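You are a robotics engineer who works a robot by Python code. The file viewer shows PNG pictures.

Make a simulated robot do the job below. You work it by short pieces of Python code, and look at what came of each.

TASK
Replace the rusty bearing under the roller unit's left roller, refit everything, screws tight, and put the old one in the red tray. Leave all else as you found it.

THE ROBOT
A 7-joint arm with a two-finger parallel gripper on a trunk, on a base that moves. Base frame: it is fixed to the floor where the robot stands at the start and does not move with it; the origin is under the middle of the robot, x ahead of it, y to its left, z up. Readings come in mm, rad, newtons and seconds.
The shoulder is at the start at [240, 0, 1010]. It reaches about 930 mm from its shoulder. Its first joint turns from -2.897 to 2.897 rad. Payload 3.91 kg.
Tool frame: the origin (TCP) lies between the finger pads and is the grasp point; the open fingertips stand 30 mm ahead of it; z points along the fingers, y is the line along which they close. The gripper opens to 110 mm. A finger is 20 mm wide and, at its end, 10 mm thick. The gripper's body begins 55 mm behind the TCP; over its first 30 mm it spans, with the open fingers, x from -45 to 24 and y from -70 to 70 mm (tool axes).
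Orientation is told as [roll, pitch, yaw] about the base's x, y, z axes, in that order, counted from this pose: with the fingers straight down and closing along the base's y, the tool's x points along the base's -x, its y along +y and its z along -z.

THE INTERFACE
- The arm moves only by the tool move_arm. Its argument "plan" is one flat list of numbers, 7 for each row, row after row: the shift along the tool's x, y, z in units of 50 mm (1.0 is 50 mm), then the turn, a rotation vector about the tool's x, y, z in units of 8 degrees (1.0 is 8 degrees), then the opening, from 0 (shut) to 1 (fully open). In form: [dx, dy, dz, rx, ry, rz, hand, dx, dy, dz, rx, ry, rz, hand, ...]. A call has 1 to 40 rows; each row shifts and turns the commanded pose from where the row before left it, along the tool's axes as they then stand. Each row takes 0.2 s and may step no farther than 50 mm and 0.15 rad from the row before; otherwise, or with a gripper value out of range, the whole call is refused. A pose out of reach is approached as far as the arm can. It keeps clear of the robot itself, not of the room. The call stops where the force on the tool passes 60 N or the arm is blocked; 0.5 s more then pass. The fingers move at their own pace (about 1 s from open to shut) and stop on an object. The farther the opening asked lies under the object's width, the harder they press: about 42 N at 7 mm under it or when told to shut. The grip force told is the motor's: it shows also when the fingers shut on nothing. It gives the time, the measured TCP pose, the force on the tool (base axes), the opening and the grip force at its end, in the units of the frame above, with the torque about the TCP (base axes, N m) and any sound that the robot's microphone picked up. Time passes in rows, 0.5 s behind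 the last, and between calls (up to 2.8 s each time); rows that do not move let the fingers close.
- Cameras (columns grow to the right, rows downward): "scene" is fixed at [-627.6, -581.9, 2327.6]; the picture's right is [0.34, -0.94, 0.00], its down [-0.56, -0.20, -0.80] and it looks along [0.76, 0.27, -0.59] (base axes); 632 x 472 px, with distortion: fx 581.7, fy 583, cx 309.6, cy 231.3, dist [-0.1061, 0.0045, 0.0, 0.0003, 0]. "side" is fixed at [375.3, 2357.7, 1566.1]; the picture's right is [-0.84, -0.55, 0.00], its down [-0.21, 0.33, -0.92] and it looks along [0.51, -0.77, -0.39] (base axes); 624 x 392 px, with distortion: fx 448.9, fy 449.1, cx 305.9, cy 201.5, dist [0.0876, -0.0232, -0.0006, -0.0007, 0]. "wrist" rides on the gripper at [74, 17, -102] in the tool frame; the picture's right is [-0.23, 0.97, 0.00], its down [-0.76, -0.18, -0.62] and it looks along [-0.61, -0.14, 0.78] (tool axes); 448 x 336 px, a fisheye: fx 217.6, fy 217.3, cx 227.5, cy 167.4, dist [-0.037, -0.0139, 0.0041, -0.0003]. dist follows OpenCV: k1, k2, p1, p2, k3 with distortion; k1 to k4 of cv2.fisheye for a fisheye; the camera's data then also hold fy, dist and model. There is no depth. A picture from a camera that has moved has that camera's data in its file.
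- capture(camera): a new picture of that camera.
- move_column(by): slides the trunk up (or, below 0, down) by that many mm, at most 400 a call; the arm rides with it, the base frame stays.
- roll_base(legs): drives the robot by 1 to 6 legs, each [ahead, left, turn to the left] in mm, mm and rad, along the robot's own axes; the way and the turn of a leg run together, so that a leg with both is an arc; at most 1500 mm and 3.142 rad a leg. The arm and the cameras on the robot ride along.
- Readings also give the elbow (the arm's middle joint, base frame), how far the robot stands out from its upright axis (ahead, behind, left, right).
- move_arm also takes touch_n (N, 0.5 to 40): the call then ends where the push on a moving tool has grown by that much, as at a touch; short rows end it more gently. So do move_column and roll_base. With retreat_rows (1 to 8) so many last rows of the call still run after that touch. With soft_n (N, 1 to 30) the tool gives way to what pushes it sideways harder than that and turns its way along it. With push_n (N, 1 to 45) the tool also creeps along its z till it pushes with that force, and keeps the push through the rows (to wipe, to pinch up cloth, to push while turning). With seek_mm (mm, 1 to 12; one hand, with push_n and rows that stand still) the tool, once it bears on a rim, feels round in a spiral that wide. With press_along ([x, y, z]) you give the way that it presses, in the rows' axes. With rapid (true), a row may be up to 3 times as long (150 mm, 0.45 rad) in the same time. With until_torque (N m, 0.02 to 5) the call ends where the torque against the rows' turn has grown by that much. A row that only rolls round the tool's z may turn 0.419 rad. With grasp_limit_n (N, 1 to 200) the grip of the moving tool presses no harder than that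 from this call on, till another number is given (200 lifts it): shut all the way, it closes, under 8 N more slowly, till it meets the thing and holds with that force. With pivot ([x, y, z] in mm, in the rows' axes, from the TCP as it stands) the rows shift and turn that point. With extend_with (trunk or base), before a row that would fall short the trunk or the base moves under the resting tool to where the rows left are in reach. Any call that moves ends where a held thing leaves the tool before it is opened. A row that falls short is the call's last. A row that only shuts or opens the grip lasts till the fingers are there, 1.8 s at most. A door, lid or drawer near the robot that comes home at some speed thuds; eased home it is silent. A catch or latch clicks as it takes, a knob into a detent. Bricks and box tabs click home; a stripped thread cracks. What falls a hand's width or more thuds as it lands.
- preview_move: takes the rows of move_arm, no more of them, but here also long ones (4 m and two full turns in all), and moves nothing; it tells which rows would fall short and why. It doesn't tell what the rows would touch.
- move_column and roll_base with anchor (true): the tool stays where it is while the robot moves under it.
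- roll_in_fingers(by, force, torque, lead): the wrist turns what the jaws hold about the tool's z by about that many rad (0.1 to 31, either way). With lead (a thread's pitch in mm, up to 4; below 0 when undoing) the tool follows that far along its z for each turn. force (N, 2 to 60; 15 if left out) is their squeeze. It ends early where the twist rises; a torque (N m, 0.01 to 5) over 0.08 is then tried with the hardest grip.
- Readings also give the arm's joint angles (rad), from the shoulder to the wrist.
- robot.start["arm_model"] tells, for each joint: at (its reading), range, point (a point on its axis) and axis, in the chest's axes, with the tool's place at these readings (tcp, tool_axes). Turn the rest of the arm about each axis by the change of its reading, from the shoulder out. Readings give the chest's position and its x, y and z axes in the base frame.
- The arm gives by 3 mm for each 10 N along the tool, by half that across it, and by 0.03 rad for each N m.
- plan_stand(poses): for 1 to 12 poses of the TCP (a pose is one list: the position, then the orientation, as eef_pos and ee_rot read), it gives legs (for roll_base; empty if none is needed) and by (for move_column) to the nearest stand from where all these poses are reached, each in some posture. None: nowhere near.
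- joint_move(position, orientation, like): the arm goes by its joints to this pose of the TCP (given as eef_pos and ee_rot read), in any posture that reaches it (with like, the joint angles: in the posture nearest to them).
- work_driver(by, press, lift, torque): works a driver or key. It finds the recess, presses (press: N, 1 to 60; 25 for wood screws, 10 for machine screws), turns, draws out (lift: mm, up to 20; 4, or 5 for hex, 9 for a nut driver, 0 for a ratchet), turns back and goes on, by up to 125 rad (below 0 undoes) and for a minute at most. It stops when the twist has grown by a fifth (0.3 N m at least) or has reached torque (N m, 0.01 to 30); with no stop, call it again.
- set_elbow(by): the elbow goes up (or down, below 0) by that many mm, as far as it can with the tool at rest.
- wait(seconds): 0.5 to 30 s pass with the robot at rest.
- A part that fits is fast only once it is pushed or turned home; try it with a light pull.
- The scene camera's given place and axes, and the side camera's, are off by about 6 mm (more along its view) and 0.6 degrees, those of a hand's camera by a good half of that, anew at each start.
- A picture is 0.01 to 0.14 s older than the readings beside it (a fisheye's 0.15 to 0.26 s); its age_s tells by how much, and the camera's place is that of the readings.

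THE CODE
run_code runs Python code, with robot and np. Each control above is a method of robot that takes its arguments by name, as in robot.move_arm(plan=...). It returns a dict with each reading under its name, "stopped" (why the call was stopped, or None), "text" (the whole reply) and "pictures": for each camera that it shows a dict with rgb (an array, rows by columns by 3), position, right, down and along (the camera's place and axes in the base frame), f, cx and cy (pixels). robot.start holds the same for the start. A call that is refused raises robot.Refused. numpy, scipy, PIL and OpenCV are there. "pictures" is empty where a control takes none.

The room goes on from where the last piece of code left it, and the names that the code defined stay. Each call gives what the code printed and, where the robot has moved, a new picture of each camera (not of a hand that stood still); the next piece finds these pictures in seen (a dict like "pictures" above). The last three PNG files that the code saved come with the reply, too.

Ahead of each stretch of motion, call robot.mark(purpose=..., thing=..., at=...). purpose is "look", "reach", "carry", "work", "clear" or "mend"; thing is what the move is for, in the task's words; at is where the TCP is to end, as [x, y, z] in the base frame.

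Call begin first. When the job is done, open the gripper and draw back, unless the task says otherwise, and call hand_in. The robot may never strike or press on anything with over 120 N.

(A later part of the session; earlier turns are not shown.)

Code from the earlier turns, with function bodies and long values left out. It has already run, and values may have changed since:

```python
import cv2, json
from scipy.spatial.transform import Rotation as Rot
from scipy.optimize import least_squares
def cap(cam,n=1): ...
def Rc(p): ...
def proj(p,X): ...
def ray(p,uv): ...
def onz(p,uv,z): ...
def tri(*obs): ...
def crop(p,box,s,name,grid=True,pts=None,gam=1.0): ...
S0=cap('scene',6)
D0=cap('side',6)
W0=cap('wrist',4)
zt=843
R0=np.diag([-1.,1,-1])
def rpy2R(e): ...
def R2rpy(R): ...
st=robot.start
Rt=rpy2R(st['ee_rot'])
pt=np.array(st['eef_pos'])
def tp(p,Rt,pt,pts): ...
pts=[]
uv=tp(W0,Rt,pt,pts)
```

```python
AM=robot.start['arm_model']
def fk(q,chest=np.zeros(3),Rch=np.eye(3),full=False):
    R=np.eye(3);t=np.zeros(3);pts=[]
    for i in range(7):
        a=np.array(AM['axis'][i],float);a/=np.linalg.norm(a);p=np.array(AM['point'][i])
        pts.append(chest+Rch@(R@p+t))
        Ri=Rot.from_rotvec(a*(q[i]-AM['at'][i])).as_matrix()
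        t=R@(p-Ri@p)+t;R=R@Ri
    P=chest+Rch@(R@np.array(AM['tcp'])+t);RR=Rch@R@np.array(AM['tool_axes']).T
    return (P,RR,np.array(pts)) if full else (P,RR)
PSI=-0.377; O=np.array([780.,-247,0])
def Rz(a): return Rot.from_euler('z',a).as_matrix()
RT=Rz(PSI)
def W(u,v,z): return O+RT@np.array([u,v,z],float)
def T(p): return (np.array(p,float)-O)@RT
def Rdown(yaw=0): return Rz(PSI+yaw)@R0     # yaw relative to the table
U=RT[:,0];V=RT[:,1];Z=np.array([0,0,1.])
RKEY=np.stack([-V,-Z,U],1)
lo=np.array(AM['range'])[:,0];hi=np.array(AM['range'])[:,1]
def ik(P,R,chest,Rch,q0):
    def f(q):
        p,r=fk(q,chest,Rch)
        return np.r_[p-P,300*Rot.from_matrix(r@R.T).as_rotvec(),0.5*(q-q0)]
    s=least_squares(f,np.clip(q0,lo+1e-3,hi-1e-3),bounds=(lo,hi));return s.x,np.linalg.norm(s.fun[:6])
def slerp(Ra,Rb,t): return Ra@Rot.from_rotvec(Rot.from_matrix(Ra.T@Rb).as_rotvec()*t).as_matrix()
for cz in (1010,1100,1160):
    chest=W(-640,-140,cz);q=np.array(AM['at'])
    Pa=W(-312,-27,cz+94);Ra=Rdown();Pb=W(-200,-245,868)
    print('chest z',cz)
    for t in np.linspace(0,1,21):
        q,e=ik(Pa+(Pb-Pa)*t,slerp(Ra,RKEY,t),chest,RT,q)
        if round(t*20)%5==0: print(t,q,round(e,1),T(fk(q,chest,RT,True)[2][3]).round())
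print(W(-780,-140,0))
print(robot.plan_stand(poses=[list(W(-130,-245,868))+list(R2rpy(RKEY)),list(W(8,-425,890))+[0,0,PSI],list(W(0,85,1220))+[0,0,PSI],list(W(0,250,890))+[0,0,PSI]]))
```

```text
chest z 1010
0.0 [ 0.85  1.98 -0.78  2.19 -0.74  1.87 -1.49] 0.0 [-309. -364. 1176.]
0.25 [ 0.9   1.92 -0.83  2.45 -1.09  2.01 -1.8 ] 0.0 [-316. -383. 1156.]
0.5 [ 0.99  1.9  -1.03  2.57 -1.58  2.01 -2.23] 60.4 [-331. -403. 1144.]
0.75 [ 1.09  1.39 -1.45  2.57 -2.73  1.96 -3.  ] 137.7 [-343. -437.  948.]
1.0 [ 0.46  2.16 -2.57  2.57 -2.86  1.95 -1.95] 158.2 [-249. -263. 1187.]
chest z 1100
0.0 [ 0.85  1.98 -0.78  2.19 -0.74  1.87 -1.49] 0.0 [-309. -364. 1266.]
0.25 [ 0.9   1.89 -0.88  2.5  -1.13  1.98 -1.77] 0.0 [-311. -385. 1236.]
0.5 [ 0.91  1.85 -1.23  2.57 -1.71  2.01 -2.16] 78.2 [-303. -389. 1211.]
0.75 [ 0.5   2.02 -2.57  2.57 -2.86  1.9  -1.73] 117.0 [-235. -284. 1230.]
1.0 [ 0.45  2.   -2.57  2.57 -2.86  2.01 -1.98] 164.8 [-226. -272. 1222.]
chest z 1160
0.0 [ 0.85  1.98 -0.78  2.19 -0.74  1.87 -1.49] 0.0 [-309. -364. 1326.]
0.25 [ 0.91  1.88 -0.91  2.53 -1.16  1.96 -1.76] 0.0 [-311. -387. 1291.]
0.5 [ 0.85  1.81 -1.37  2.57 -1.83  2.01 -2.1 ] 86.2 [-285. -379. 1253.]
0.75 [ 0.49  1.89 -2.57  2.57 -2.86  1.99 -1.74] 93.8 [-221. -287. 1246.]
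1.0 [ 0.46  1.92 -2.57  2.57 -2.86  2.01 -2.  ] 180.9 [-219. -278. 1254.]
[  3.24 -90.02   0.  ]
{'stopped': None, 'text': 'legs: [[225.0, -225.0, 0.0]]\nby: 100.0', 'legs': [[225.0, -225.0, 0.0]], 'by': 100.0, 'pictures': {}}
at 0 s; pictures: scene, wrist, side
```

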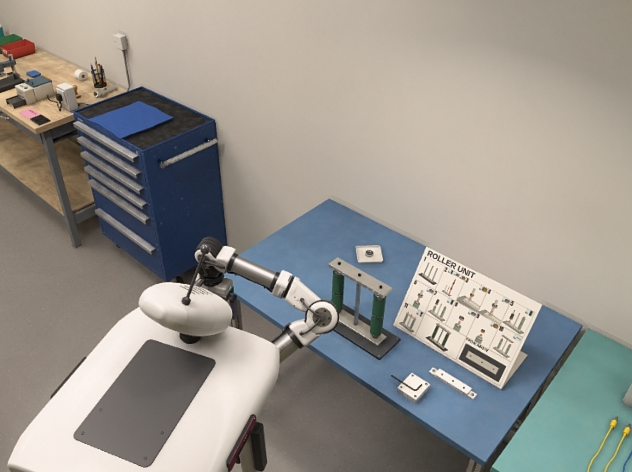

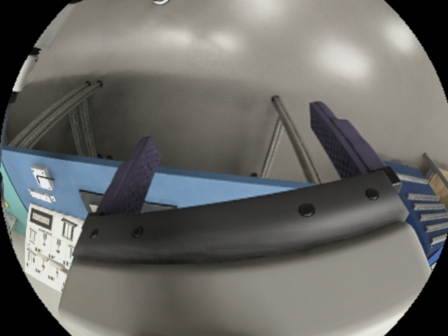

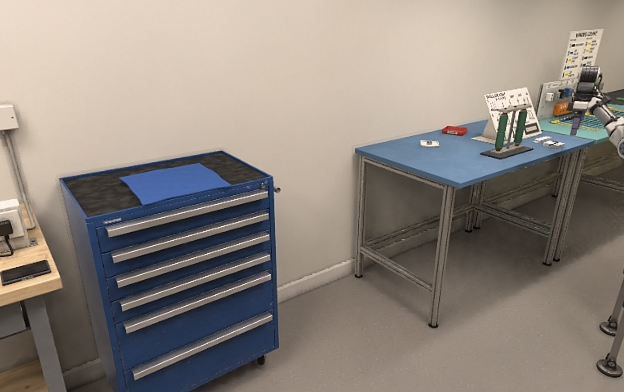

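```python
def jac(q,chest,Rch):
    R=np.eye(3);t=np.zeros(3);A=[];Pp=[]
    for i in range(7):
        a=np.array(AM['axis'][i],float);a/=np.linalg.norm(a);p=np.array(AM['point'][i])
        A.append(Rch@R@a);Pp.append(chest+Rch@(R@p+t))
        Ri=cv2.Rodrigues(a*(q[i]-AM['at'][i]))[0]
        t=R@(p-Ri@p)+t;R=R@Ri
    P=chest+Rch@(R@np.array(AM['tcp'])+t);RR=Rch@R@np.array(AM['tool_axes']).T
    A=np.array(A);Pp=np.array(Pp)
    return P,RR,np.r_[np.cross(A,P-Pp).T,300*A.T],Pp
mid=(lo+hi)/2;half=(hi-lo)/2
def track(q,poses,chest,Rch,it=4):
    out=[];q=q.copy()
    for P,R in poses:
        for k in range(it):
            p,r,J,pp=jac(q,chest,Rch)
            e=np.r_[P-p,300*cv2.Rodrigues(R@r.T)[0].ravel()]
            Ji=J.T@np.linalg.inv(J@J.T+25*np.eye(6))
            x=(q-mid)/half;g=-0.15*x**7
            q=np.clip(q+np.clip(Ji@e,-.3,.3)+(np.eye(7)-Ji@J)@g,lo,hi)
        p,r,J,pp=jac(q,chest,Rch)
        out.append((q.copy(),np.linalg.norm(np.r_[P-p,300*cv2.Rodrigues(R@r.T)[0].ravel()]),pp[3]))
    return out
def seg(Pa,Ra,Pb,Rb,n=15): return [(Pa+(Pb-Pa)*t,slerp(Ra,Rb,t)) for t in np.linspace(0,1,n)[1:]]
import time;t0=time.time()
for su in(-720,-640,-560):
  for sv in(-350,-200,-50,100):
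    for cz in(1010,1160):
        chest=W(su-100,sv,cz);Pa=W(su+228,sv+113,cz+94);Pb=W(-190,-245,868)
        o=track(np.array(AM['at']),seg(Pa,Rdown(),Pb,RKEY,20),chest,RT)
        print(su,sv,cz,'err',round(max(x[1] for x in o),1),o[-1][0],'marg',round(min(min((x[0]-lo).min(),(hi-x[0]).min()) for x in o),2),T(o[-1][2]).round())
print(time.time()-t0)
```

```text
-720 -350 1010 err 85.7 [ 0.35  2.12 -2.46  2.28 -2.86  1.64 -2.13] marg 0.0 [-410. -438. 1174.]
-720 -350 1160 err 96.7 [ 0.06  1.82 -2.57  2.03 -2.86  1.75 -1.89] marg 0.0 [-363. -353. 1220.]
-720 -200 1010 err 224.5 [ 0.82  2.13 -2.45  2.42 -2.86  1.49 -2.15] marg 0.0 [-486. -418. 1179.]
-720 -200 1160 err 166.1 [ 0.35  1.89 -2.57  2.14 -2.86  1.67 -1.8 ] marg 0.0 [-383. -302. 1243.]
-720 -50 1010 err 256.9 [ 1.7   1.22 -1.8   2.23 -2.86  0.62 -3.  ] marg 0.0 [-728. -386.  877.]
-720 -50 1160 err 290.8 [ 0.72  1.89 -2.57  2.12 -2.86  1.49 -1.77] marg 0.0 [-444. -268. 1244.]
-720 100 1010 err 240.0 [ 1.78  1.2  -1.66  1.84 -2.86  0.08 -3.  ] marg 0.0 [-757. -234.  877.]
-720 100 1160 err 344.8 [ 1.79  0.85 -1.67  1.54 -2.86 -0.22 -3.  ] marg 0.0 [-742. -168.  918.]
-640 -350 1010 err 63.8 [ 0.26  2.15 -2.53  2.49 -2.86  1.86 -2.05] marg 0.0 [-328. -411. 1183.]
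-640 -350 1160 err 112.9 [-0.03  1.81 -2.57  2.22 -2.86  1.97 -1.8 ] marg 0.0 [-284. -320. 1218.]
-640 -200 1010 err 195.8 [ 0.68  2.16 -2.57  2.57 -2.86  1.72 -2.02] marg 0.0 [-384. -384. 1187.]
-640 -200 1160 err 183.7 [ 0.23  1.91 -2.57  2.37 -2.86  1.91 -1.68] marg 0.0 [-295. -261. 1252.]
-640 -50 1010 err 276.4 [ 1.96  1.2  -1.9   2.43 -2.86  0.58 -3.  ] marg 0.0 [-734. -370.  869.]
-640 -50 1160 err 247.3 [ 0.7   1.94 -2.57  2.33 -2.86  1.67 -1.74] marg 0.0 [-363. -259. 1261.]
-640 100 1010 err 242.2 [ 2.02  1.22 -1.74  2.01 -2.86  0.02 -3.  ] marg 0.0 [-756. -217.  880.]
-640 100 1160 err 344.3 [ 2.06  0.88 -1.84  1.71 -2.86 -0.28 -3.  ] marg 0.0 [-738. -157.  925.]
-560 -350 1010 err 79.9 [ 0.1   2.12 -2.57  2.57 -2.86  2.01 -1.91] marg 0.0 [-237. -363. 1173.]
-560 -350 1160 err 183.4 [-0.19  1.75 -2.57  2.4  -2.86  2.01 -1.67] marg 0.0 [-210. -264. 1195.]
-560 -200 1010 err 230.3 [ 0.5   2.16 -2.57  2.57 -2.86  1.97 -1.84] marg 0.0 [-274. -334. 1187.]
-560 -200 1160 err 266.9 [ 0.    1.86 -2.57  2.57 -2.86  2.01 -1.48] marg 0.0 [-207. -181. 1234.]
-560 -50 1010 err 299.4 [ 2.27  1.19 -2.01  2.57 -2.86  0.42 -3.  ] marg 0.0 [-748. -322.  862.]
-560 -50 1160 err 270.1 [ 0.47  1.99 -2.57  2.57 -2.86  1.95 -1.56] marg 0.0 [-248. -187. 1280.]
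-560 100 1010 err 244.2 [ 2.26  1.25 -1.81  2.13 -2.86 -0.1  -3.  ] marg 0.0 [-750. -183.  890.]
-560 100 1160 err 343.2 [ 2.3   0.95 -1.97  1.81 -2.86 -0.4  -3.  ] marg 0.0 [-725. -133.  938.]
0.6319944858551025
at 0 s; pictures: none, as the robot has not moved
```

```python
rng=np.random.default_rng(0)
def sols(P,R,chest,Rch,n=60):
    res=[]
    for i in range(n):
        q=lo+(hi-lo)*rng.random(7); q[0]=rng.uniform(-1.5,2); q[1]=rng.uniform(0,2.1);q[2]=rng.uniform(-2,2)
        for k in range(40):
            p,r,J,pp=jac(q,chest,Rch)
            e=np.r_[P-p,300*cv2.Rodrigues(R@r.T)[0].ravel()]
            if np.linalg.norm(e)<0.5: break
            q=np.clip(q+np.clip(J.T@np.linalg.solve(J@J.T+25*np.eye(6),e),-.4,.4),lo,hi)
        else: continue
        res.append((q,pp[3],min((q-lo).min(),(hi-q).min())))
    return res
q0=np.array(AM['at'])
for su,sv,cz in[(-560,0,1160),(-560,-140,1160),(-620,-60,1100),(-520,60,1100),(-600,30,1010)]:
    chest=W(su-100,sv,cz)
    r=sols(W(-190,-245,868),RKEY,chest,RT,150)
    r=[x for x in r if x[2]>0.08]
    r.sort(key=lambda x:np.abs(x[0]-q0).sum())
    print(su,sv,cz,len(r))
    for x in r[:12:2]: print('  ',x[0],T(x[1]).round(),round(x[2],2))
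```

```text
-560 0 1160 49
   [ 1.24 -0.27 -0.22  2.11 -1.79  1.07  0.31] [-573.   63.  804.] 0.45
   [ 2.38  0.97 -2.2   2.11  0.65  0.13 -1.48] [-748. -217.  940.] 0.36
   [ 2.41  0.95 -2.2   2.11  0.4   0.11 -1.25] [-749. -209.  933.] 0.37
   [ 2.45  0.9  -2.19  2.11 -0.22  0.11 -0.66] [-749. -192.  919.] 0.37
   [ 2.5   0.85 -2.19  2.11 -0.67  0.13 -0.24] [-748. -177.  907.] 0.36
   [ 2.34  1.02 -2.22  2.11  0.96  0.18 -1.77] [-746. -233.  955.] 0.35
-560 -140 1160 36
   [ 1.46 -0.71 -0.49  2.32 -1.93  1.11  0.11] [-568.   73.  868.] 0.24
   [ 0.78 -0.58 -0.13  2.32 -1.85  0.7   0.27] [-676.  -19.  840.] 0.24
   [ 0.76 -0.58 -0.12  2.32 -1.85  0.69  0.28] [-678.  -22.  839.] 0.24
   [-0.39 -0.74  0.52  2.32  0.13 -0.08 -1.36] [-757. -239.  873.] 0.24
   [-0.43 -0.76  0.54  2.32 -0.29 -0.08 -0.92] [-757. -251.  877.] 0.24
   [-0.46 -0.77  0.55  2.32 -0.54 -0.09 -0.67] [-756. -258.  880.] 0.24
-620 -60 1100 66
   [ 2.17  0.93 -2.1   2.26 -0.55 -0.25 -0.27] [-751. -306.  870.] 0.31
   [ 2.21  0.87 -2.1   2.26 -0.33 -0.22 -0.52] [-754. -290.  855.] 0.31
   [ 1.39 -0.29 -0.59  2.26 -2.08  0.97  0.54] [-614.   16.  747.] 0.31
   [ 0.99 -0.24 -0.26  2.26 -2.07  0.87  0.61] [-641.  -11.  742.] 0.31
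   [ 2.28  0.78 -2.09  2.26  0.1  -0.21 -1.01] [-755. -263.  833.] 0.31
   [ 0.81 -0.23 -0.11  2.26 -2.06  0.83  0.64] [-650.  -22.  742.] 0.31
-520 60 1100 48
   [ 2.34  1.29 -2.13  2.16  0.92  0.28 -1.48] [-735. -206.  984.] 0.41
   [ 2.33  1.32 -2.13  2.16  0.98  0.3  -1.53] [-734. -211.  991.] 0.41
   [ 1.18 -0.12  0.    2.16 -1.75  1.22  0.5 ] [-523.   68.  738.] 0.41
   [ 1.11 -0.12  0.07  2.16 -1.75  1.22  0.5 ] [-526.   66.  738.] 0.41
   [ 1.62 -0.13 -0.41  2.16 -1.78  1.28  0.48] [-505.   74.  739.] 0.41
   [ 1.89 -0.15 -0.65  2.15 -1.8   1.32  0.47] [-491.   79.  740.] 0.41
-600 30 1010 56
   [ 2.16  1.2  -1.85  2.26 -0.23 -0.15 -0.23] [-756. -265.  871.] 0.31
   [ 2.16  1.18 -1.84  2.26 -0.11 -0.14 -0.36] [-756. -263.  866.] 0.31
   [ 1.89  1.8  -2.15  2.26  1.97  0.68 -2.05] [-683. -316. 1074.] 0.31
   [ 1.02  0.05 -0.1   2.26 -2.03  1.11  0.85] [-570.  -13.  652.] 0.31
   [ 0.74  0.05  0.2   2.26 -2.04  1.12  0.84] [-566.  -10.  652.] 0.31
   [ 2.03  1.55 -2.    2.26  2.03  0.41 -2.28] [-731. -307.  988.] 0.31
at 0 s; pictures: none, as the robot has not moved
```

```python
def rows_from(P,R,poses,hands):
    out=[]
    for (p,r),h in zip(poses,hands):
        d=R.T@(p-P)/50; w=np.degrees(Rot.from_matrix(R.T@r).as_rotvec())/8
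        out+=list(d)+list(w)+[h]; P,R=p,r
    return [float(x) for x in out]
def Rtilt(az,tilt,top=True):
    R=Rz(PSI+az)@Rot.from_euler('y',-tilt).as_matrix()@R0
    return R@Rz(np.pi) if top else R
print(Rtilt(0,0.9).T@RT)
Pn=np.array([468,113.3,1104.3])
def emu(su,sv,cz,hd,poses):
    Rb=Rz(PSI+hd);sh=W(su,sv,cz)
    return [(Rb.T@(p-sh)+np.array([240,0,1010.]),Rb.T@r) for p,r in poses]
for su,sv,cz,hd in[(-560,-100,1010,0),(-560,-100,1150,0),(-560,0,1150,0),(-500,100,1100,0),(-500,100,1100,-0.6),(-620,-60,1100,0),(-640,-250,1100,0)]:
    ps=emu(su,sv,cz,hd,[(W(-190,-245,868),RKEY),(W(-130,-245,868),RKEY)])
    print(su,sv,cz,hd,robot.preview_move(plan=rows_from(Pn,R0,ps,[1,1]))['text'])
```

```text
[[ 0.62  0.    0.78]
 [ 0.   -1.    0.  ]
 [ 0.78  0.   -0.62]]
-560 -100 1010 0 would fall short: row 1, 2 (row 1: joint 4 at its end (1 is at the shoulder); short by 248.0 mm and 1.379 rad; another posture of the arm reaches the last pose; with extend_with the robot looks for a place from which the rows are in reach)
-560 -100 1150 0 would fall short: row 1, 2 (row 1: joint 4 at its end (1 is at the shoulder); short by 345.0 mm and 1.501 rad; another posture of the arm reaches the last pose; with extend_with the robot looks for a place from which the rows are in reach)
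-560 0 1150 0 would fall short: row 1, 2 (row 1: joint 4 at its end (1 is at the shoulder); short by 395.0 mm and 1.536 rad; another posture of the arm reaches the last pose; with extend_with the robot looks for a place from which the rows are in reach)
-500 100 1100 0 would fall short: row 1, 2 (row 1: joint 4 at its end (1 is at the shoulder); short by 427.0 mm and 1.571 rad; another posture of the arm reaches the last pose; with extend_with the robot looks for a place from which the rows are in reach)
-500 100 1100 -0.6 would fall short: row 1, 2 (row 1: joint 4 at its end (1 is at the shoulder); short by 324.0 mm and 1.763 rad; another posture of the arm reaches the last pose; with extend_with the robot looks for a place from which the rows are in reach)
-620 -60 1100 0 would fall short: row 1, 2 (row 1: joint 4 at its end (1 is at the shoulder); short by 330.0 mm and 1.414 rad; another posture of the arm reaches the last pose; with extend_with the robot looks for a place from which the rows are in reach)
-640 -250 1100 0 would fall short: row 1, 2 (row 1: joint 4 at its end (1 is at the shoulder); short by 239.0 mm and 1.239 rad; another posture of the arm reaches the last pose; with extend_with the robot looks for a place from which the rows are in reach)
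at 0 s; pictures: scene, wrist, side
```

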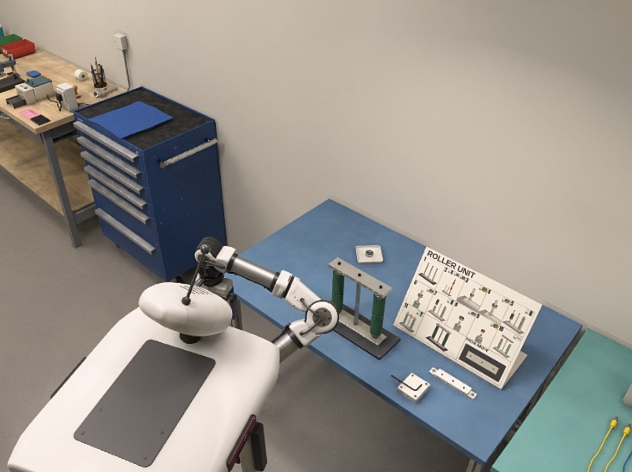

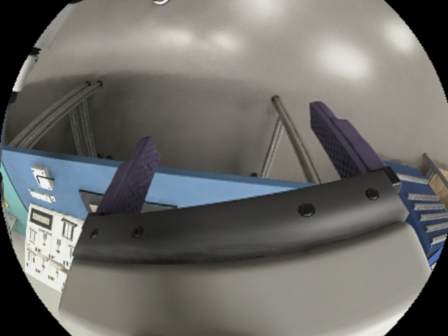

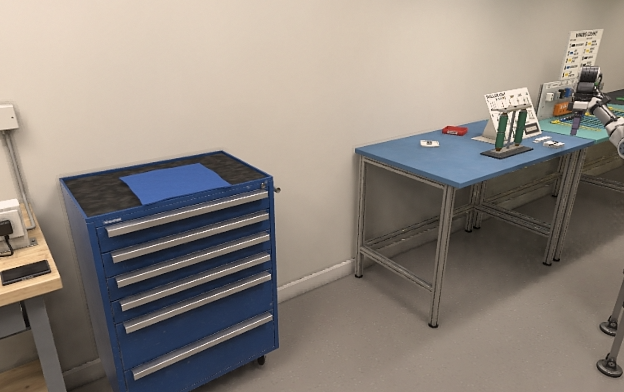

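```python
for su,sv,cz in[(-570,-120,1100),(-580,-160,1100),(-570,-120,1150),(-600,-120,1100),(-560,-60,1100),(-580,-200,1080)]:
    chest=W(su-100,sv,cz)
    r=sols(W(-200,-245,900),RKEY,chest,RT,200)
    r=[x for x in r if x[2]>0.05 and x[0][5]<0 and T(x[1])[1]<sv-150]
    r.sort(key=lambda x:-T(x[1])[2])
    print(su,sv,cz,len(r))
    for x in r[::max(1,len(r)//5)]: print('  ',x[0],T(x[1]).round(),round(x[2],2))
    if not r: continue
    q=r[len(r)//4][0]
    wps=[(W(-200,-245,900),RKEY),(W(-130,-245,868),RKEY),(W(-150,-245,950),RKEY),(W(-40,-60,1160),Rdown(1.57)),(W(50,85,1140),Rdown(0)),(W(0,85,1130),Rdown(0)),(W(8,-425,1130),Rdown(0)),(W(8,-425,890),Rdown(0)),(W(8,-425,1130),Rdown(0)),(W(0,0,1130),Rdown(-1.57)),(W(-20,85,1200),Rtilt(0,.9)),(W(-20,85,890),Rtilt(0,.9)),(W(-20,280,890),Rtilt(0,.9))]
    for a,b in zip(wps[:-1],wps[1:]):
        o=track(q,seg(*a,*b,20),chest,RT);q=o[-1][0]
        if su==-580 and sv==-160: print('      ',T(b[0]).round(),round(max(x[1] for x in o),1),q,T(o[-1][2]).round())
        elif max(x[1] for x in o)>2: print('   bad',T(b[0]).round(),round(max(x[1] for x in o),1),q)
```

```text
-570 -120 1100 0
-580 -160 1100 0
-570 -120 1150 11
   [ 1.74  1.49 -2.49  2.41 -1.16 -1.01  0.59] [-608. -475. 1092.] 0.07
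   [ 2.03  1.25 -2.41  2.41 -1.17 -0.67  0.39] [-696. -429. 1011.] 0.16
   [-0.9  -1.06  0.75  2.41 -1.08 -0.42  0.17] [-740. -371.  953.] 0.09
   [-0.61 -0.86  0.71  2.41 -0.49 -0.19 -0.57] [-764. -285.  894.] 0.16
   [ 2.54  0.85 -2.43  2.41 -0.44 -0.18 -0.62] [-765. -282.  892.] 0.13
   [-0.56 -0.82  0.69  2.41 -0.26 -0.17 -0.83] [-766. -270.  885.] 0.16
   bad [ -20.   85. 1200.] 249.0 [-0.98  1.13  0.57  1.91 -0.87 -1.76  2.89]
-600 -120 1100 21
   [ 1.64  1.62 -2.36  2.46 -0.96 -1.06  0.59] [-598. -482. 1093.] 0.1
   [ 1.94  1.28 -2.24  2.46 -0.88 -0.69  0.23] [-697. -445.  975.] 0.1
   [ 2.15  1.03 -2.21  2.46 -0.65 -0.47 -0.18] [-738. -385.  897.] 0.1
   [ 2.23  0.94 -2.21  2.46 -0.49 -0.41 -0.4 ] [-747. -358.  871.] 0.1
   [ 2.38  0.79 -2.25  2.46 -0.1  -0.35 -0.89] [-755. -305.  831.] 0.1
   [-0.66 -0.71  0.86  2.46  0.16 -0.36 -1.2 ] [-754. -273.  811.] 0.1
   bad [ -20.   85. 1200.] 215.3 [-0.88  1.26  0.51  1.74 -0.86 -1.77  2.91]
   bad [-20. 280. 890.] 58.3 [-1.49  1.52  1.73  1.45 -1.58 -0.51  3.  ]
-560 -60 1100 24
   [ 1.71  1.82 -2.49  2.44 -1.16 -1.08  0.89] [-588. -415. 1161.] 0.08
   [ 1.98  1.58 -2.32  2.44 -1.18 -0.75  0.71] [-679. -401. 1078.] 0.12
   [ 2.34  1.14 -2.19  2.44 -0.8  -0.25  0.07] [-760. -309.  930.] 0.12
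   [ 2.41  1.04 -2.18  2.44 -0.41 -0.18 -0.37] [-765. -282.  901.] 0.12
   [-0.71 -1.02  0.96  2.44 -0.31 -0.18 -0.48] [-765. -277.  896.] 0.12
   [-0.62 -0.92  0.96  2.44  0.39 -0.18 -1.25] [-765. -243.  865.] 0.12
   bad [ -20.   85. 1200.] 300.9 [-0.62  1.14  0.27  1.94 -0.62 -2.01  2.94]
-580 -200 1080 0
at 0 s; pictures: none, as the robot has not moved
```

```python
for su,sv,cz in[(-560,-40,1150),(-580,-60,1150),(-540,0,1130),(-600,-80,1130),(-560,-20,1100)]:
    chest=W(su-100,sv,cz)
    r=sols(W(-195,-245,895),RKEY,chest,RT,300)
    r=[x for x in r if x[2]>0.05 and x[0][5]<0 and T(x[1])[1]<sv-150 and x[0][0]>0]
    r.sort(key=lambda x:-T(x[1])[2])
    print(su,sv,cz,len(r),'holder',np.hypot(8-su,-425-sv).round())
    for x in r[::max(1,len(r)//4)]: print('  ',x[0],T(x[1]).round(),round(x[2],2))
    if not r: continue
    q=r[len(r)//4][0]
    wps=[(W(-195,-245,895),RKEY),(W(-130,-245,868),RKEY),(W(-150,-245,950),RKEY),(W(0,-20,1160),Rdown(1.57)),(W(0,145,1140),Rdown(1.57)),(W(0,85,1130),Rdown(1.0)),(W(8,-425,1130),Rdown(1.0)),(W(8,-425,890),Rdown(1.)),(W(8,-425,1130),Rdown(1.)),(W(0,0,1130),Rdown(1.57)),(W(-20,85,1200),Rtilt(0,.9)),(W(-20,85,890),Rtilt(0,.9)),(W(-20,280,890),Rtilt(0,.9))]
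    for a,b in zip(wps[:-1],wps[1:]):
        o=track(q,seg(*a,*b,20),chest,RT);q=o[-1][0]
        if su==-560 and sv==-40: print('      ',T(b[0]).round(),round(max(x[1] for x in o),1),q,T(o[-1][2]).round())
        elif max(x[1] for x in o)>2: print('   bad',T(b[0]).round(),round(max(x[1] for x in o),1),q)
```

```text
-560 -40 1150 20 holder 686.0
   [ 1.8   1.62 -2.48  2.28 -1.3  -0.94  0.9 ] [-621. -396. 1138.] 0.08
   [ 2.27  1.16 -2.27  2.28 -1.41 -0.3   0.66] [-745. -303.  985.] 0.28
   [ 2.49  0.92 -2.24  2.28 -0.01 -0.03 -0.89] [-761. -229.  915.] 0.28
   [ 2.51  0.91 -2.24  2.28  0.68 -0.03 -1.58] [-761. -223.  911.] 0.28
       [-130. -245.  868.] 0.0 [ 2.05  1.07 -2.19  2.12 -1.3  -0.36  0.57] [-676. -325.  959.]
       [-150. -245.  950.] 0.0 [ 2.06  1.26 -2.11  2.32 -0.95 -0.42  0.38] [-693. -352. 1024.]
       [   0.  -20. 1160.] 0.1 [ 0.7   1.91 -1.4   1.38  1.87 -1.8  -0.83] [-279. -231. 1274.]
       [   0.  145. 1140.] 0.0 [ 0.35  1.9  -1.47  1.27  1.86 -1.76 -0.61] [-229. -124. 1269.]
       [   0.   85. 1130.] 0.0 [ 0.5   1.89 -1.46  1.37  1.86 -1.74 -0.09] [-244. -173. 1266.]
       [   8. -425. 1130.] 0.0 [ 0.89  1.85 -1.59  0.57  1.74 -1.8  -1.3 ] [-315. -287. 1249.]
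       [   8. -425.  890.] 0.0 [ 1.01  1.52 -1.64  0.82  1.58 -1.48 -1.18] [-338. -325. 1128.]
       [   8. -425. 1130.] 0.0 [ 0.89  1.85 -1.57  0.57  1.72 -1.8  -1.3 ] [-315. -287. 1248.]
       [   0.    0. 1130.] 0.0 [ 0.68  1.89 -1.45  1.42  1.87 -1.73 -0.78] [-273. -227. 1266.]
       [ -20.   85. 1200.] 0.0 [ 0.76  1.83 -1.23  2.04  1.08 -1.51 -1.83] [-287. -253. 1254.]
       [-20.  85. 890.] 0.0 [ 0.76  1.39 -1.84  2.1   0.37 -1.34 -1.58] [-280. -258. 1077.]
       [-20. 280. 890.] 0.0 [ 0.21  1.32 -1.7   1.76  0.39 -1.53 -1.51] [-213.  -78. 1054.]
-580 -60 1150 19 holder 692.0
   [ 1.73  1.58 -2.46  2.29 -1.22 -0.96  0.81] [-617. -419. 1126.] 0.1
   [ 2.1   1.23 -2.29  2.29 -1.26 -0.48  0.57] [-724. -360. 1008.] 0.28
   [ 2.29  1.02 -2.25  2.29 -1.11 -0.23  0.28] [-754. -301.  944.] 0.28
   [ 2.46  0.85 -2.25  2.29  0.1  -0.09 -1.05] [-762. -241.  895.] 0.28
   [ 2.49  0.82 -2.25  2.29  0.41 -0.1  -1.38] [-762. -231.  888.] 0.28
-540 0 1130 15 holder 693.0
   [ 2.01  1.61 -2.38  2.27 -1.46 -0.73  1.03] [-670. -337. 1117.] 0.19
   [ 2.21  1.39 -2.26  2.27 -1.57 -0.44  1.  ] [-726. -298. 1043.] 0.29
   [ 2.44  1.09 -2.16  2.27 -2.19 -0.07  1.45] [-757. -222.  945.] 0.29
   [ 2.46  1.05 -2.15  2.27 -2.7  -0.05  1.94] [-758. -213.  935.] 0.16
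   [ 2.52  0.98 -2.14  2.27  2.12 -0.08 -2.91] [-757. -192.  913.] 0.09
-600 -80 1130 20 holder 699.0
   [ 1.52  1.72 -2.51  2.33 -1.06 -1.16  0.84] [-559. -438. 1156.] 0.06
   [ 1.9   1.36 -2.29  2.33 -1.1  -0.7   0.53] [-686. -418. 1033.] 0.24
   [ 2.18  1.04 -2.21  2.33 -0.87 -0.34  0.07] [-747. -342.  929.] 0.24
   [ 2.34  0.86 -2.21  2.33 -0.3  -0.21 -0.62] [-759. -286.  879.] 0.24
   bad [   8. -425. 1130.] 47.9 [ 0.48  1.86 -1.67  0.03  1.65 -1.86 -1.55]
   bad [   8. -425.  890.] 2.5 [ 0.87  1.54 -1.62  0.71  1.59 -1.51 -1.16]
   bad [   8. -425. 1130.] 5.2 [ 0.62  1.86 -1.58  0.2   1.64 -1.85 -1.41]
-560 -20 1100 30 holder 698.0
   [ 2.08  1.49 -2.24  2.35 -1.29 -0.56  0.82] [-711. -345. 1051.] 0.22
   [ 2.29  1.21 -2.13  2.35 -1.13 -0.23  0.49] [-754. -288.  954.] 0.22
   [ 2.38  1.07 -2.1   2.35 -0.52 -0.1  -0.2 ] [-761. -254.  911.] 0.22
   [ 2.44  0.97 -2.09  2.35  0.57 -0.1  -1.33] [-761. -228.  883.] 0.22
   [ 2.53  0.85 -2.08  2.35  1.11 -0.21 -1.94] [-755. -194.  850.] 0.22
   bad [   8. -425. 1130.] 40.9 [ 0.86  1.92 -1.57  0.36  1.75 -1.88 -1.38]
   bad [   8. -425.  890.] 54.1 [ 0.98  1.58 -1.62  0.73  1.61 -1.55 -1.25]
   bad [   8. -425. 1130.] 37.3 [ 0.85  1.91 -1.52  0.35  1.68 -1.89 -1.39]
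at 0 s; pictures: none, as the robot has not moved
```

```python
su,sv,cz,hd=-560,-60,1150,-0.3
Rch=Rz(PSI+hd);sh=W(su,sv,cz);chest=sh-Rch@np.array([100,0,0]);basec=sh-Rch@np.array([240,0,0]);print('base',basec,T(basec),PSI+hd)
q0=np.array(AM['at'])
print('start tcp',T(fk(q0,chest,Rch)[0]))
for Pk in(W(-195,-245,900),W(-200,-245,980)):
  r=sols(Pk,RKEY,chest,Rch,300)
  r=[x for x in r if x[2]>0.08 and x[0][0]>0]
  r.sort(key=lambda x:-T(x[1])[2])
  for x in r[::max(1,len(r)//10)]:
    ps=np.array([T(fk(q0+(x[0]-q0)*t,chest,Rch)[0]) for t in np.linspace(0,1,11)])
    d=ps[-1]-ps[0];d/=np.linalg.norm(d);dev=np.linalg.norm(np.cross(ps-ps[0],d),axis=1).max()
    print(x[0],T(x[1]).round(),'dev',round(dev),'maxu',ps[:,0].max().round(),'minz',ps[:,2].min().round(),'mid',ps[5].round())
  print()
```

```text
base [  50.17   53.72 1150.  ] [-789.28   10.92 1150.  ] -0.677
start tcp [-308.7   -19.14 1244.3 ]
[ 1.55  1.55 -2.45  2.33 -1.28 -0.88  0.79] [-637. -412. 1116.] dev 154 maxu -107.0 minz 900.0 mid [-121.  -52. 1050.]
[ 2.03  1.08 -2.28  2.33 -1.24 -0.25  0.41] [-752. -302.  961.] dev 77 maxu -161.0 minz 900.0 mid [-169. -128. 1041.]
[ 2.15  0.96 -2.28  2.33 -0.86 -0.11 -0.04] [-760. -261.  926.] dev 55 maxu -181.0 minz 900.0 mid [-194. -125. 1053.]
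[ 2.21  0.91 -2.28  2.33 -0.18 -0.07 -0.75] [-762. -242.  911.] dev 48 maxu -188.0 minz 900.0 mid [-216. -108. 1097.]
[ 2.23  0.89 -2.28  2.33  0.18 -0.07 -1.12] [-762. -235.  906.] dev 63 maxu -188.0 minz 900.0 mid [-223. -105. 1124.]
[ 2.26  0.86 -2.29  2.33 -2.52  0.08  1.56] [-761. -224.  898.] dev 83 maxu -160.0 minz 884.0 mid [-160. -249.  984.]
[ 2.35  0.79 -2.3   2.33 -2.03  0.17  1.03] [-757. -195.  879.] dev 57 maxu -189.0 minz 883.0 mid [-189. -223.  980.]
[ 1.67 -0.63 -0.75  2.33  1.11 -1.44 -2.9 ] [-463.  107.  844.] dev 349 maxu -195.0 minz 900.0 mid [-242. -320. 1363.]
[ 1.43 -0.52 -0.62  2.33 -1.98  1.28  0.32] [-515.   89.  824.] dev 93 maxu -179.0 minz 900.0 mid [-190. -175. 1126.]
[ 0.01 -0.44  0.41  2.33 -1.84  0.7   0.56] [-681.  -36.  810.] dev 165 maxu -121.0 minz 900.0 mid [-189.  -56. 1305.]
[ 0.2  -0.41  0.27  2.33 -1.85  0.78  0.52] [-662.  -14.  806.] dev 162 maxu -126.0 minz 900.0 mid [-185.  -66. 1288.]
at 0 s; pictures: none, as the robot has not moved
```

```python
LOG=[];PICS={}
def show(r,tag=''):
    LOG.append((tag,{k:v for k,v in r.items() if k!='pictures'}))
    Rr=rpy2R(r['ee_rot'])
    print(tag,'t',r['t'],'stop',r['stopped'],'| T',T(r['eef_pos']).round(1),'F',(np.array(r['force'])@RT).round(1),'tq',(np.array(r['wrist_torque'])@RT).round(2),'w',r['width'],'ff',r['finger_force'])
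    print('   q',r['joint angles'],'elbow',T(r['elbow']).round(),'chest z',r['chest position'][2], {k:v for k,v in r.items() if 'sound' in k or 'heard' in k})
    return r
def snap(name,r,n=4):
    p=cap('wrist',n); p['tcp']=np.array(r['eef_pos']);p['Rt']=rpy2R(r['ee_rot']);p['q']=np.array(r['joint angles']);p['chest']=np.array(r['chest position']);p['cax']=np.array(r['chest axes']);p['width']=r['width']
    PICS[name]=p;return p
def leg(dx,dy,th):
    if abs(th)<1e-6: return [dx,dy,0.]
    A=np.array([[np.sin(th),-(1-np.cos(th))],[1-np.cos(th),np.sin(th)]])/th
    v=np.linalg.solve(A,[dx,dy]);return [float(v[0]),float(v[1]),float(th)]
snap('w0',robot.start)
robot.mark(purpose='reach',thing='hex key',at=[float(x) for x in W(-309,-19,1244)])
r=show(robot.roll_base(legs=[leg(50,50,-0.677)]),'base');print(r['text']);snap('w1',r)
r=show(robot.move_column(by=140),'col');snap('w2',r)
crop(PICS['w1'],(0,0,448,336),3,'a.png');crop(PICS['w2'],(0,0,448,336),3,'b.png')
```

```text
base t 2.4 stop None | T [-307.   -31.6 1104. ] F [ 1.1 -0.4  0.1] tq [ 0.04 -0.02  0.02] w 110.0 ff 0.0
   q [0.846, 1.981, -0.782, 2.189, -0.744, 1.874, -1.492] elbow [-408. -349. 1176.] chest z 1010.2 {}
t: 2.4
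eef_pos: [482.9, -163.3, 1104.0]
ee_rot: [-0.002, 0.001, -0.687]
force: [0.9, -0.8, 0.1]
wrist_torque: [0.03, -0.03, 0.02]
width: 110.0
finger_force: 0.0
joint angles: [0.846, 1.981, -0.782, 2.189, -0.744, 1.874, -1.492]
elbow: [272.2, -420.8, 1176.5]
trunk travel left (down, up): [-525.0, 157.0]
robot x, y, heading: [47.6, 46.1, -0.684]
stands out: [547.0, 340.0, 340.0, 340.0]
chest position: [158.0, -42.8, 1010.2]
chest axes: [[0.7723, -0.6352, 0.0], [0.6352, 0.7723, -0.0002], [0.0001, 0.0001, 1.0]]
col t 4.7 stop None | T [-306.   -30.5 1243.2] F [-0.1 -0.   0. ] tq [ 0.04 -0.03  0.01] w 110.0 ff 0.1
   q [0.846, 1.983, -0.782, 2.189, -0.744, 1.873, -1.492] elbow [-405. -352. 1317.] chest z 1150.1 {}
at 5 s; pictures: scene, wrist, side, a.png, b.png
```

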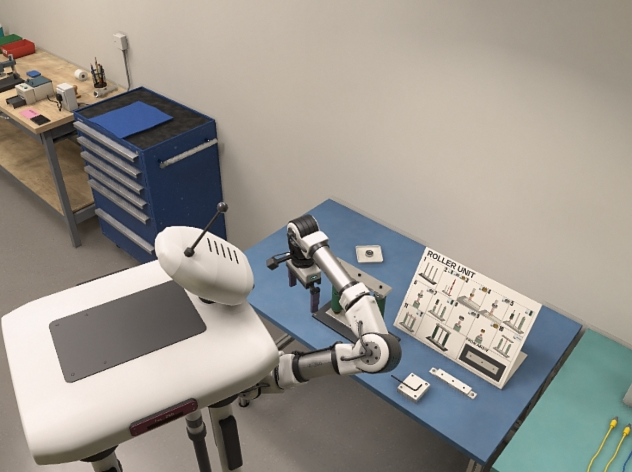

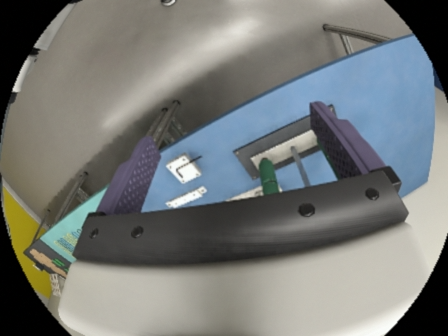

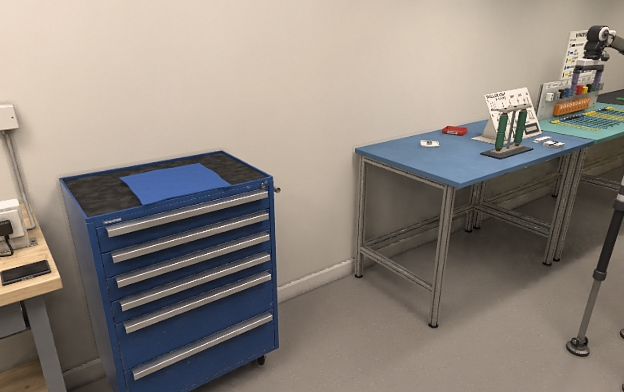

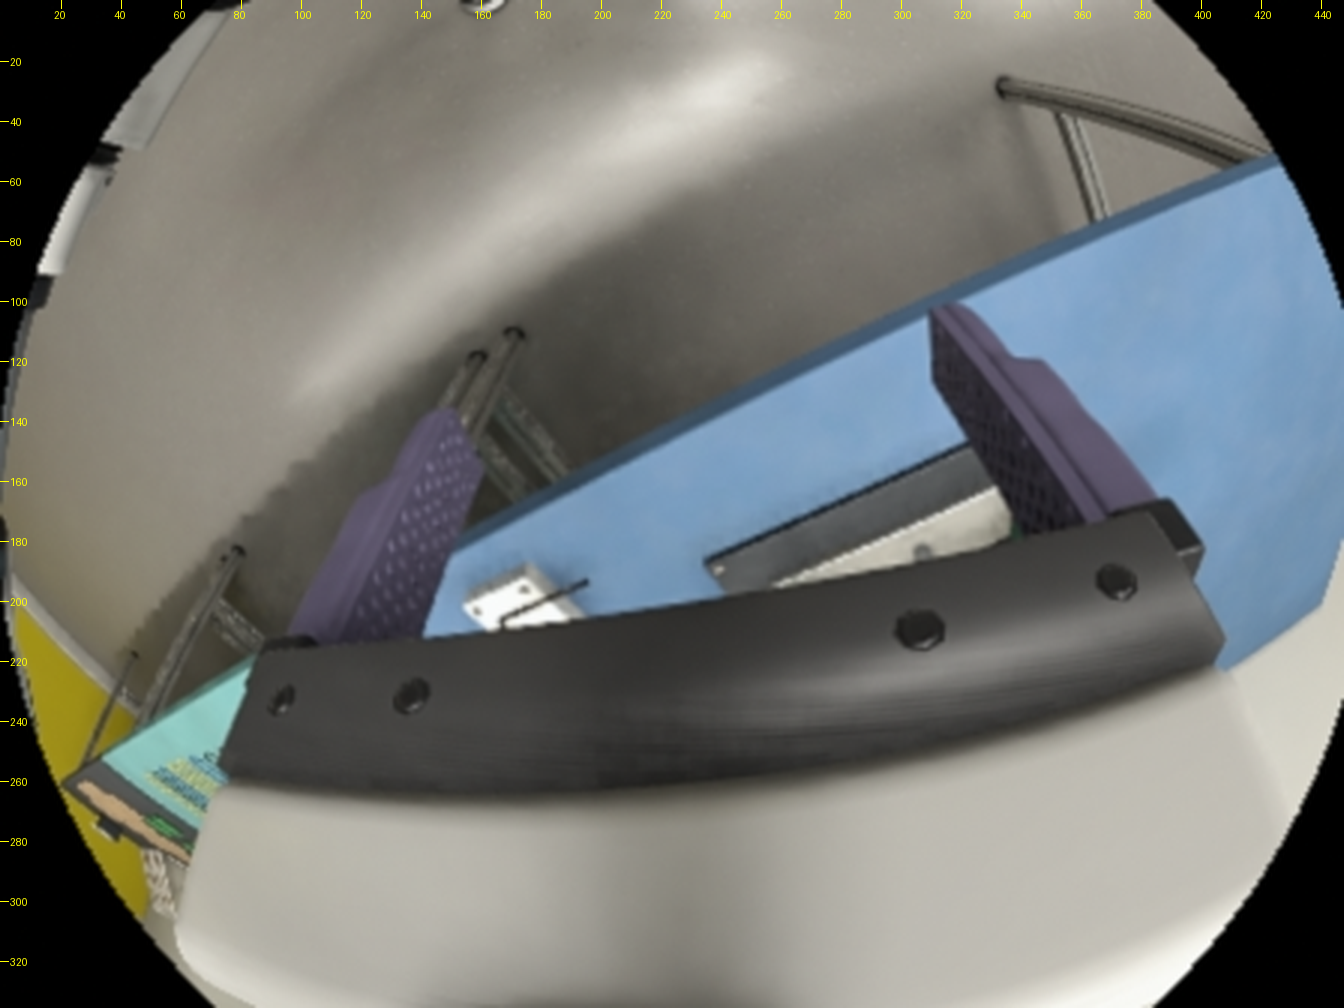

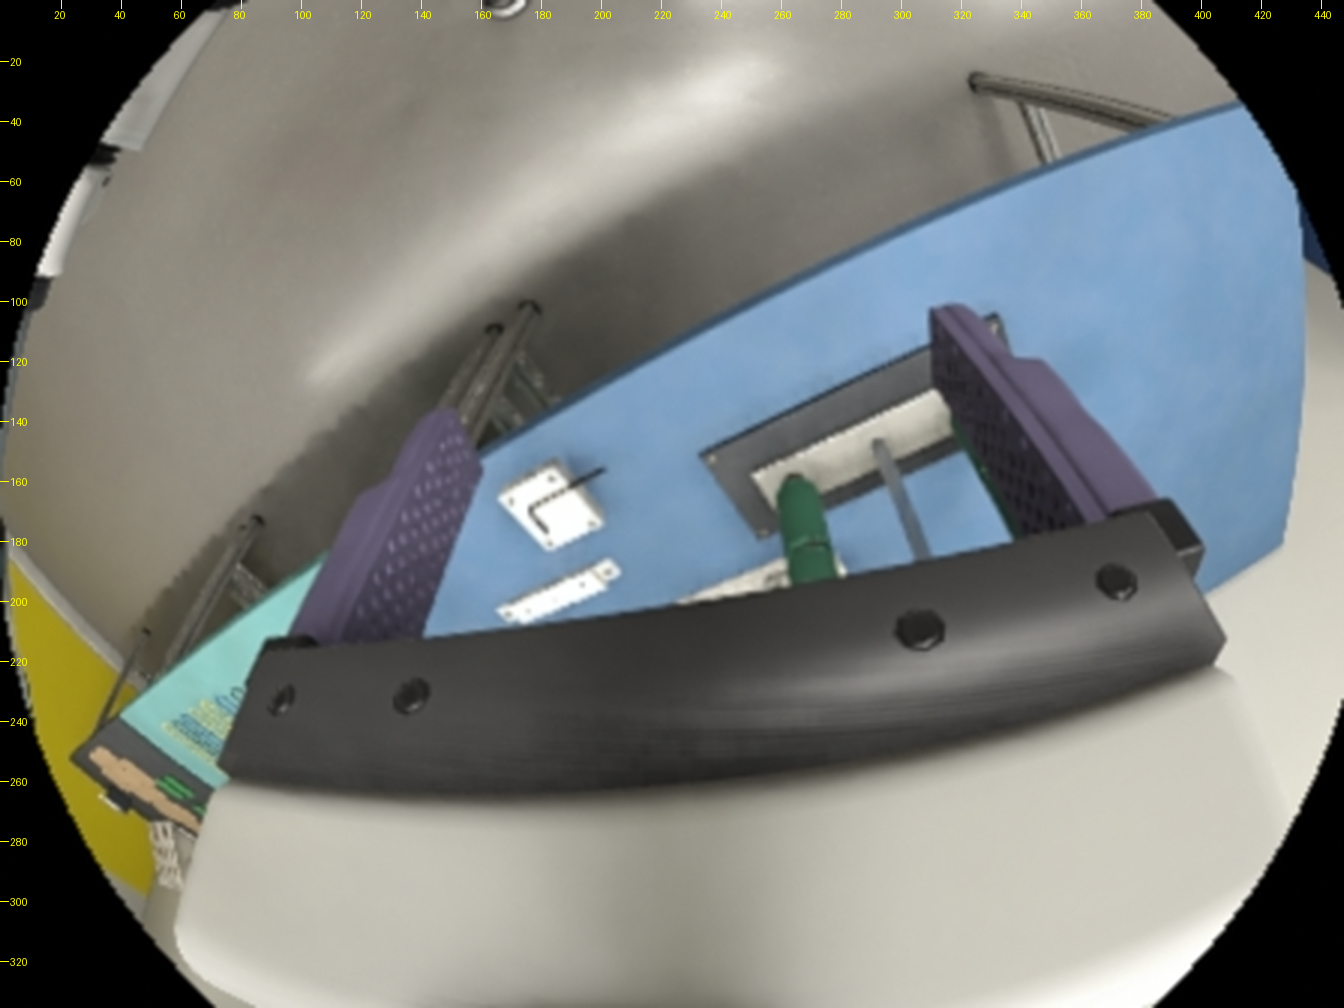

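```python
chest=np.array(r['chest position']);Rch=np.array(r['chest axes']).T
Pk=W(-205,-245,950)
rs=[x for x in sols(Pk,RKEY,chest,Rch,400) if x[2]>0.1 and x[0][0]>0 and x[0][5]<-0.45]
for x in rs: print(x[0],T(x[1]).round())
like=min(rs,key=lambda x:abs(x[0][5]+0.75))[0]
qn=np.array(r['joint angles'])
print(like,np.array([T(fk(qn+(like-qn)*t,chest,Rch)[0]) for t in np.linspace(0,1,7)]).round())
```

```text
[ 0.63 -0.38 -0.06  2.47  1.17 -1.   -2.51] [-616.   13.  802.]
[ 1.31 -0.47 -0.58  2.47  1.13 -1.27 -2.64] [-532.   68.  816.]
[ 0.08 -0.41  0.38  2.47  1.18 -0.8  -2.41] [-669.  -37.  807.]
[ 0.73 -0.38 -0.14  2.47  1.17 -1.03 -2.53] [-606.   21.  803.]
[ 1.72 -0.66 -0.82  2.47  1.05 -1.52 -2.78] [-447.  101.  851.]
[ 1.69 -0.64 -0.81  2.47  1.06 -1.5  -2.77] [-453.   99.  848.]
[ 1.06 -0.42 -0.4   2.47  1.15 -1.16 -2.59] [-568.   48.  808.]
[ 1.66 -0.63 -0.8   2.47  1.06 -1.48 -2.75] [-461.   97.  844.]
[ 1.75 -0.68 -0.84  2.47  1.04 -1.55 -2.79] [-437.  103.  856.]
[ 0.14 -0.4   0.33  2.47  1.18 -0.83 -2.42] [-663.  -31.  806.]
[ 0.08 -0.41  0.38  2.47  1.18 -0.8  -2.41] [[-307.  -30. 1244.]
 [-381.   38. 1311.]
 [-418.  -30. 1426.]
 [-359. -188. 1456.]
 [-245. -312. 1346.]
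 [-171. -326. 1144.]
 [-205. -245.  950.]]
at 5 s; pictures: none, as the robot has not moved
```

```python
def family(P,R,qs,chest,Rch,n=40):
    out=[]
    for q6 in np.linspace(-1.2,-0.3,7):
        def f(q):
            p,rr=fk(q,chest,Rch); return np.r_[p-P,300*Rot.from_matrix(rr@R.T).as_rotvec(),100*(q[5]-q6)]
        s=least_squares(f,qs); q=s.x
        out.append((q,fk(q,chest,Rch,True)[2][3],min((q-lo).min(),(hi-q).min()),np.linalg.norm(s.fun)))
    return out
for Pk in (W(-205,-245,950),W(-190,-255,925),W(-175,-245,870),W(-130,-245,868),W(-130,-245,920)):
    print(T(Pk))
    for x in family(Pk,RKEY,np.array([1.55,1.55,-2.4,2.33,-1.28,-0.88,0.79]),chest,Rch): print('  ',x[0],T(x[1]).round(),round(x[2],2),round(x[3],1))
```

```text
[-205. -245.  950.]
   [ 1.3   1.88 -2.57  2.47 -1.14 -1.2   0.91] [-554. -421. 1231.] -0.0 0.0
   [ 1.44  1.78 -2.48  2.47 -1.17 -1.05  0.84] [-601. -425. 1199.] 0.09 0.0
   [ 1.56  1.68 -2.4   2.47 -1.18 -0.9   0.76] [-644. -420. 1163.] 0.1 0.0
   [ 1.68  1.56 -2.34  2.47 -1.18 -0.75  0.68] [-683. -408. 1123.] 0.1 0.0
   [ 1.79  1.44 -2.29  2.47 -1.16 -0.6   0.58] [-715. -388. 1082.] 0.1 0.0
   [ 1.9   1.32 -2.25  2.47 -1.09 -0.45  0.44] [-741. -360. 1038.] 0.1 0.0
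   [ 2.01  1.18 -2.22  2.47 -0.91 -0.3   0.18] [-760. -325.  992.] 0.1 0.0
[-190. -255.  925.]
   [ 1.26  1.82 -2.59  2.37 -1.15 -1.2   0.94] [-539. -425. 1210.] -0.02 0.0
   [ 1.39  1.73 -2.49  2.37 -1.18 -1.05  0.87] [-586. -428. 1179.] 0.07 0.0
   [ 1.52  1.63 -2.42  2.37 -1.21 -0.9   0.79] [-629. -424. 1144.] 0.15 0.0
   [ 1.63  1.52 -2.35  2.37 -1.22 -0.75  0.72] [-667. -411. 1106.] 0.19 0.0
   [ 1.74  1.4  -2.3   2.37 -1.22 -0.6   0.63] [-699. -391. 1066.] 0.19 0.0
   [ 1.85  1.28 -2.26  2.37 -1.18 -0.45  0.52] [-725. -365. 1025.] 0.19 0.0
   [ 1.96  1.15 -2.23  2.37 -1.07 -0.3   0.32] [-744. -331.  983.] 0.19 0.0
[-175. -245.  870.]
   [ 1.21  1.65 -2.62  2.24 -1.18 -1.2   0.89] [-523. -429. 1147.] -0.05 0.0
   [ 1.34  1.56 -2.53  2.24 -1.23 -1.05  0.82] [-569. -429. 1117.] 0.03 0.0
   [ 1.47  1.47 -2.47  2.24 -1.28 -0.9   0.76] [-612. -421. 1085.] 0.1 0.0
   [ 1.59  1.37 -2.41  2.24 -1.31 -0.75  0.71] [-650. -405. 1051.] 0.16 0.0
   [ 1.71  1.26 -2.36  2.24 -1.34 -0.6   0.65] [-682. -381. 1016.] 0.2 0.0
   [ 1.82  1.15 -2.33  2.24 -1.35 -0.45  0.58] [-707. -352.  981.] 0.23 0.0
   [ 1.94  1.04 -2.31  2.24 -1.34 -0.3   0.48] [-726. -316.  946.] 0.25 0.0
[-130. -245.  868.]
   [ 1.1   1.65 -2.57  2.16 -1.08 -1.2   0.91] [-481. -422. 1148.] -0.0 0.0
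   [ 1.23  1.55 -2.47  2.16 -1.13 -1.05  0.83] [-527. -427. 1114.] 0.09 0.0
   [ 1.36  1.44 -2.4   2.16 -1.18 -0.9   0.75] [-569. -423. 1078.] 0.17 0.0
   [ 1.47  1.33 -2.33  2.16 -1.21 -0.75  0.67] [-607. -410. 1040.] 0.23 0.0
   [ 1.59  1.21 -2.28  2.16 -1.22 -0.6   0.58] [-639. -389. 1001.] 0.29 0.0
   [ 1.7   1.09 -2.24  2.16 -1.21 -0.45  0.47] [-665. -360.  963.] 0.33 0.0
   [ 1.81  0.96 -2.21  2.16 -1.14 -0.3   0.3 ] [-683. -324.  926.] 0.35 0.0
[-130. -245.  920.]
   [ 1.1   1.79 -2.52  2.28 -1.   -1.2   0.93] [-483. -419. 1200.] 0.05 0.0
   [ 1.24  1.68 -2.41  2.28 -1.03 -1.05  0.82] [-530. -429. 1163.] 0.15 0.0
   [ 1.37  1.56 -2.33  2.28 -1.06 -0.9   0.72] [-572. -429. 1121.] 0.24 0.0
   [ 1.48  1.43 -2.26  2.28 -1.06 -0.75  0.6 ] [-610. -419. 1077.] 0.29 0.0
   [ 1.59  1.29 -2.2   2.28 -1.03 -0.6   0.46] [-642. -400. 1031.] 0.29 0.0
   [ 1.7   1.14 -2.15  2.28 -0.94 -0.45  0.26] [-668. -371.  983.] 0.29 0.0
   [ 1.82  0.97 -2.12  2.28 -0.67 -0.3  -0.13] [-687. -327.  932.] 0.29 0.0
at 5 s; pictures: none, as the robot has not moved
```

```python
Pk=W(-195,-250,930)
like=[1.58,1.57,-2.38,2.39,-1.21,-0.82,0.75]
print(np.array([T(fk(qn+(np.array(like)-qn)*t,chest,Rch)[0]) for t in np.linspace(0,1,7)]).round())
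robot.mark(purpose='reach',thing='hex key',at=[float(x) for x in Pk])
r=show(robot.joint_move(position=[float(x) for x in Pk],orientation=[float(x) for x in R2rpy(RKEY)],like=like),'jm');print(r['text'])
p=snap('k0',r)
crop(p,(0,0,448,336),3,'a.png')
```

```text
[[-307.  -30. 1244.]
 [-243.  -11. 1176.]
 [-181.  -20. 1115.]
 [-135.  -57. 1060.]
 [-117. -116. 1010.]
 [-134. -185.  965.]
 [-191. -249.  927.]]
jm t 8.7 stop None | T [-194.4 -250.2  929.5] F [ 0.4  0.1 -0.8] tq [-0.03  0.02  0.02] w 110.0 ff 0.1
   q [1.616, 1.557, -2.372, 2.402, -1.215, -0.792, 0.724] elbow [-660. -414. 1121.] chest z 1150.7 {}
t: 8.7
eef_pos: [507.1, -408.1, 929.5]
ee_rot: [-1.568, 0.0, 1.195]
force: [0.4, 0.0, -0.8]
wrist_torque: [-0.02, 0.03, 0.02]
width: 110.0
finger_force: 0.1
joint angles: [1.616, 1.557, -2.372, 2.402, -1.215, -0.792, 0.724]
elbow: [14.0, -388.6, 1121.3]
trunk travel left (down, up): [-665.0, 17.0]
robot x, y, heading: [47.7, 46.1, -0.686]
stands out: [673.0, 340.0, 340.0, 429.0]
chest position: [158.2, -41.8, 1150.7]
chest axes: [[0.772, -0.6356, -0.0001], [0.6356, 0.772, 0.0], [0.0001, 0.0, 1.0]]
at 9 s; pictures: scene, wrist, side, a.png
```

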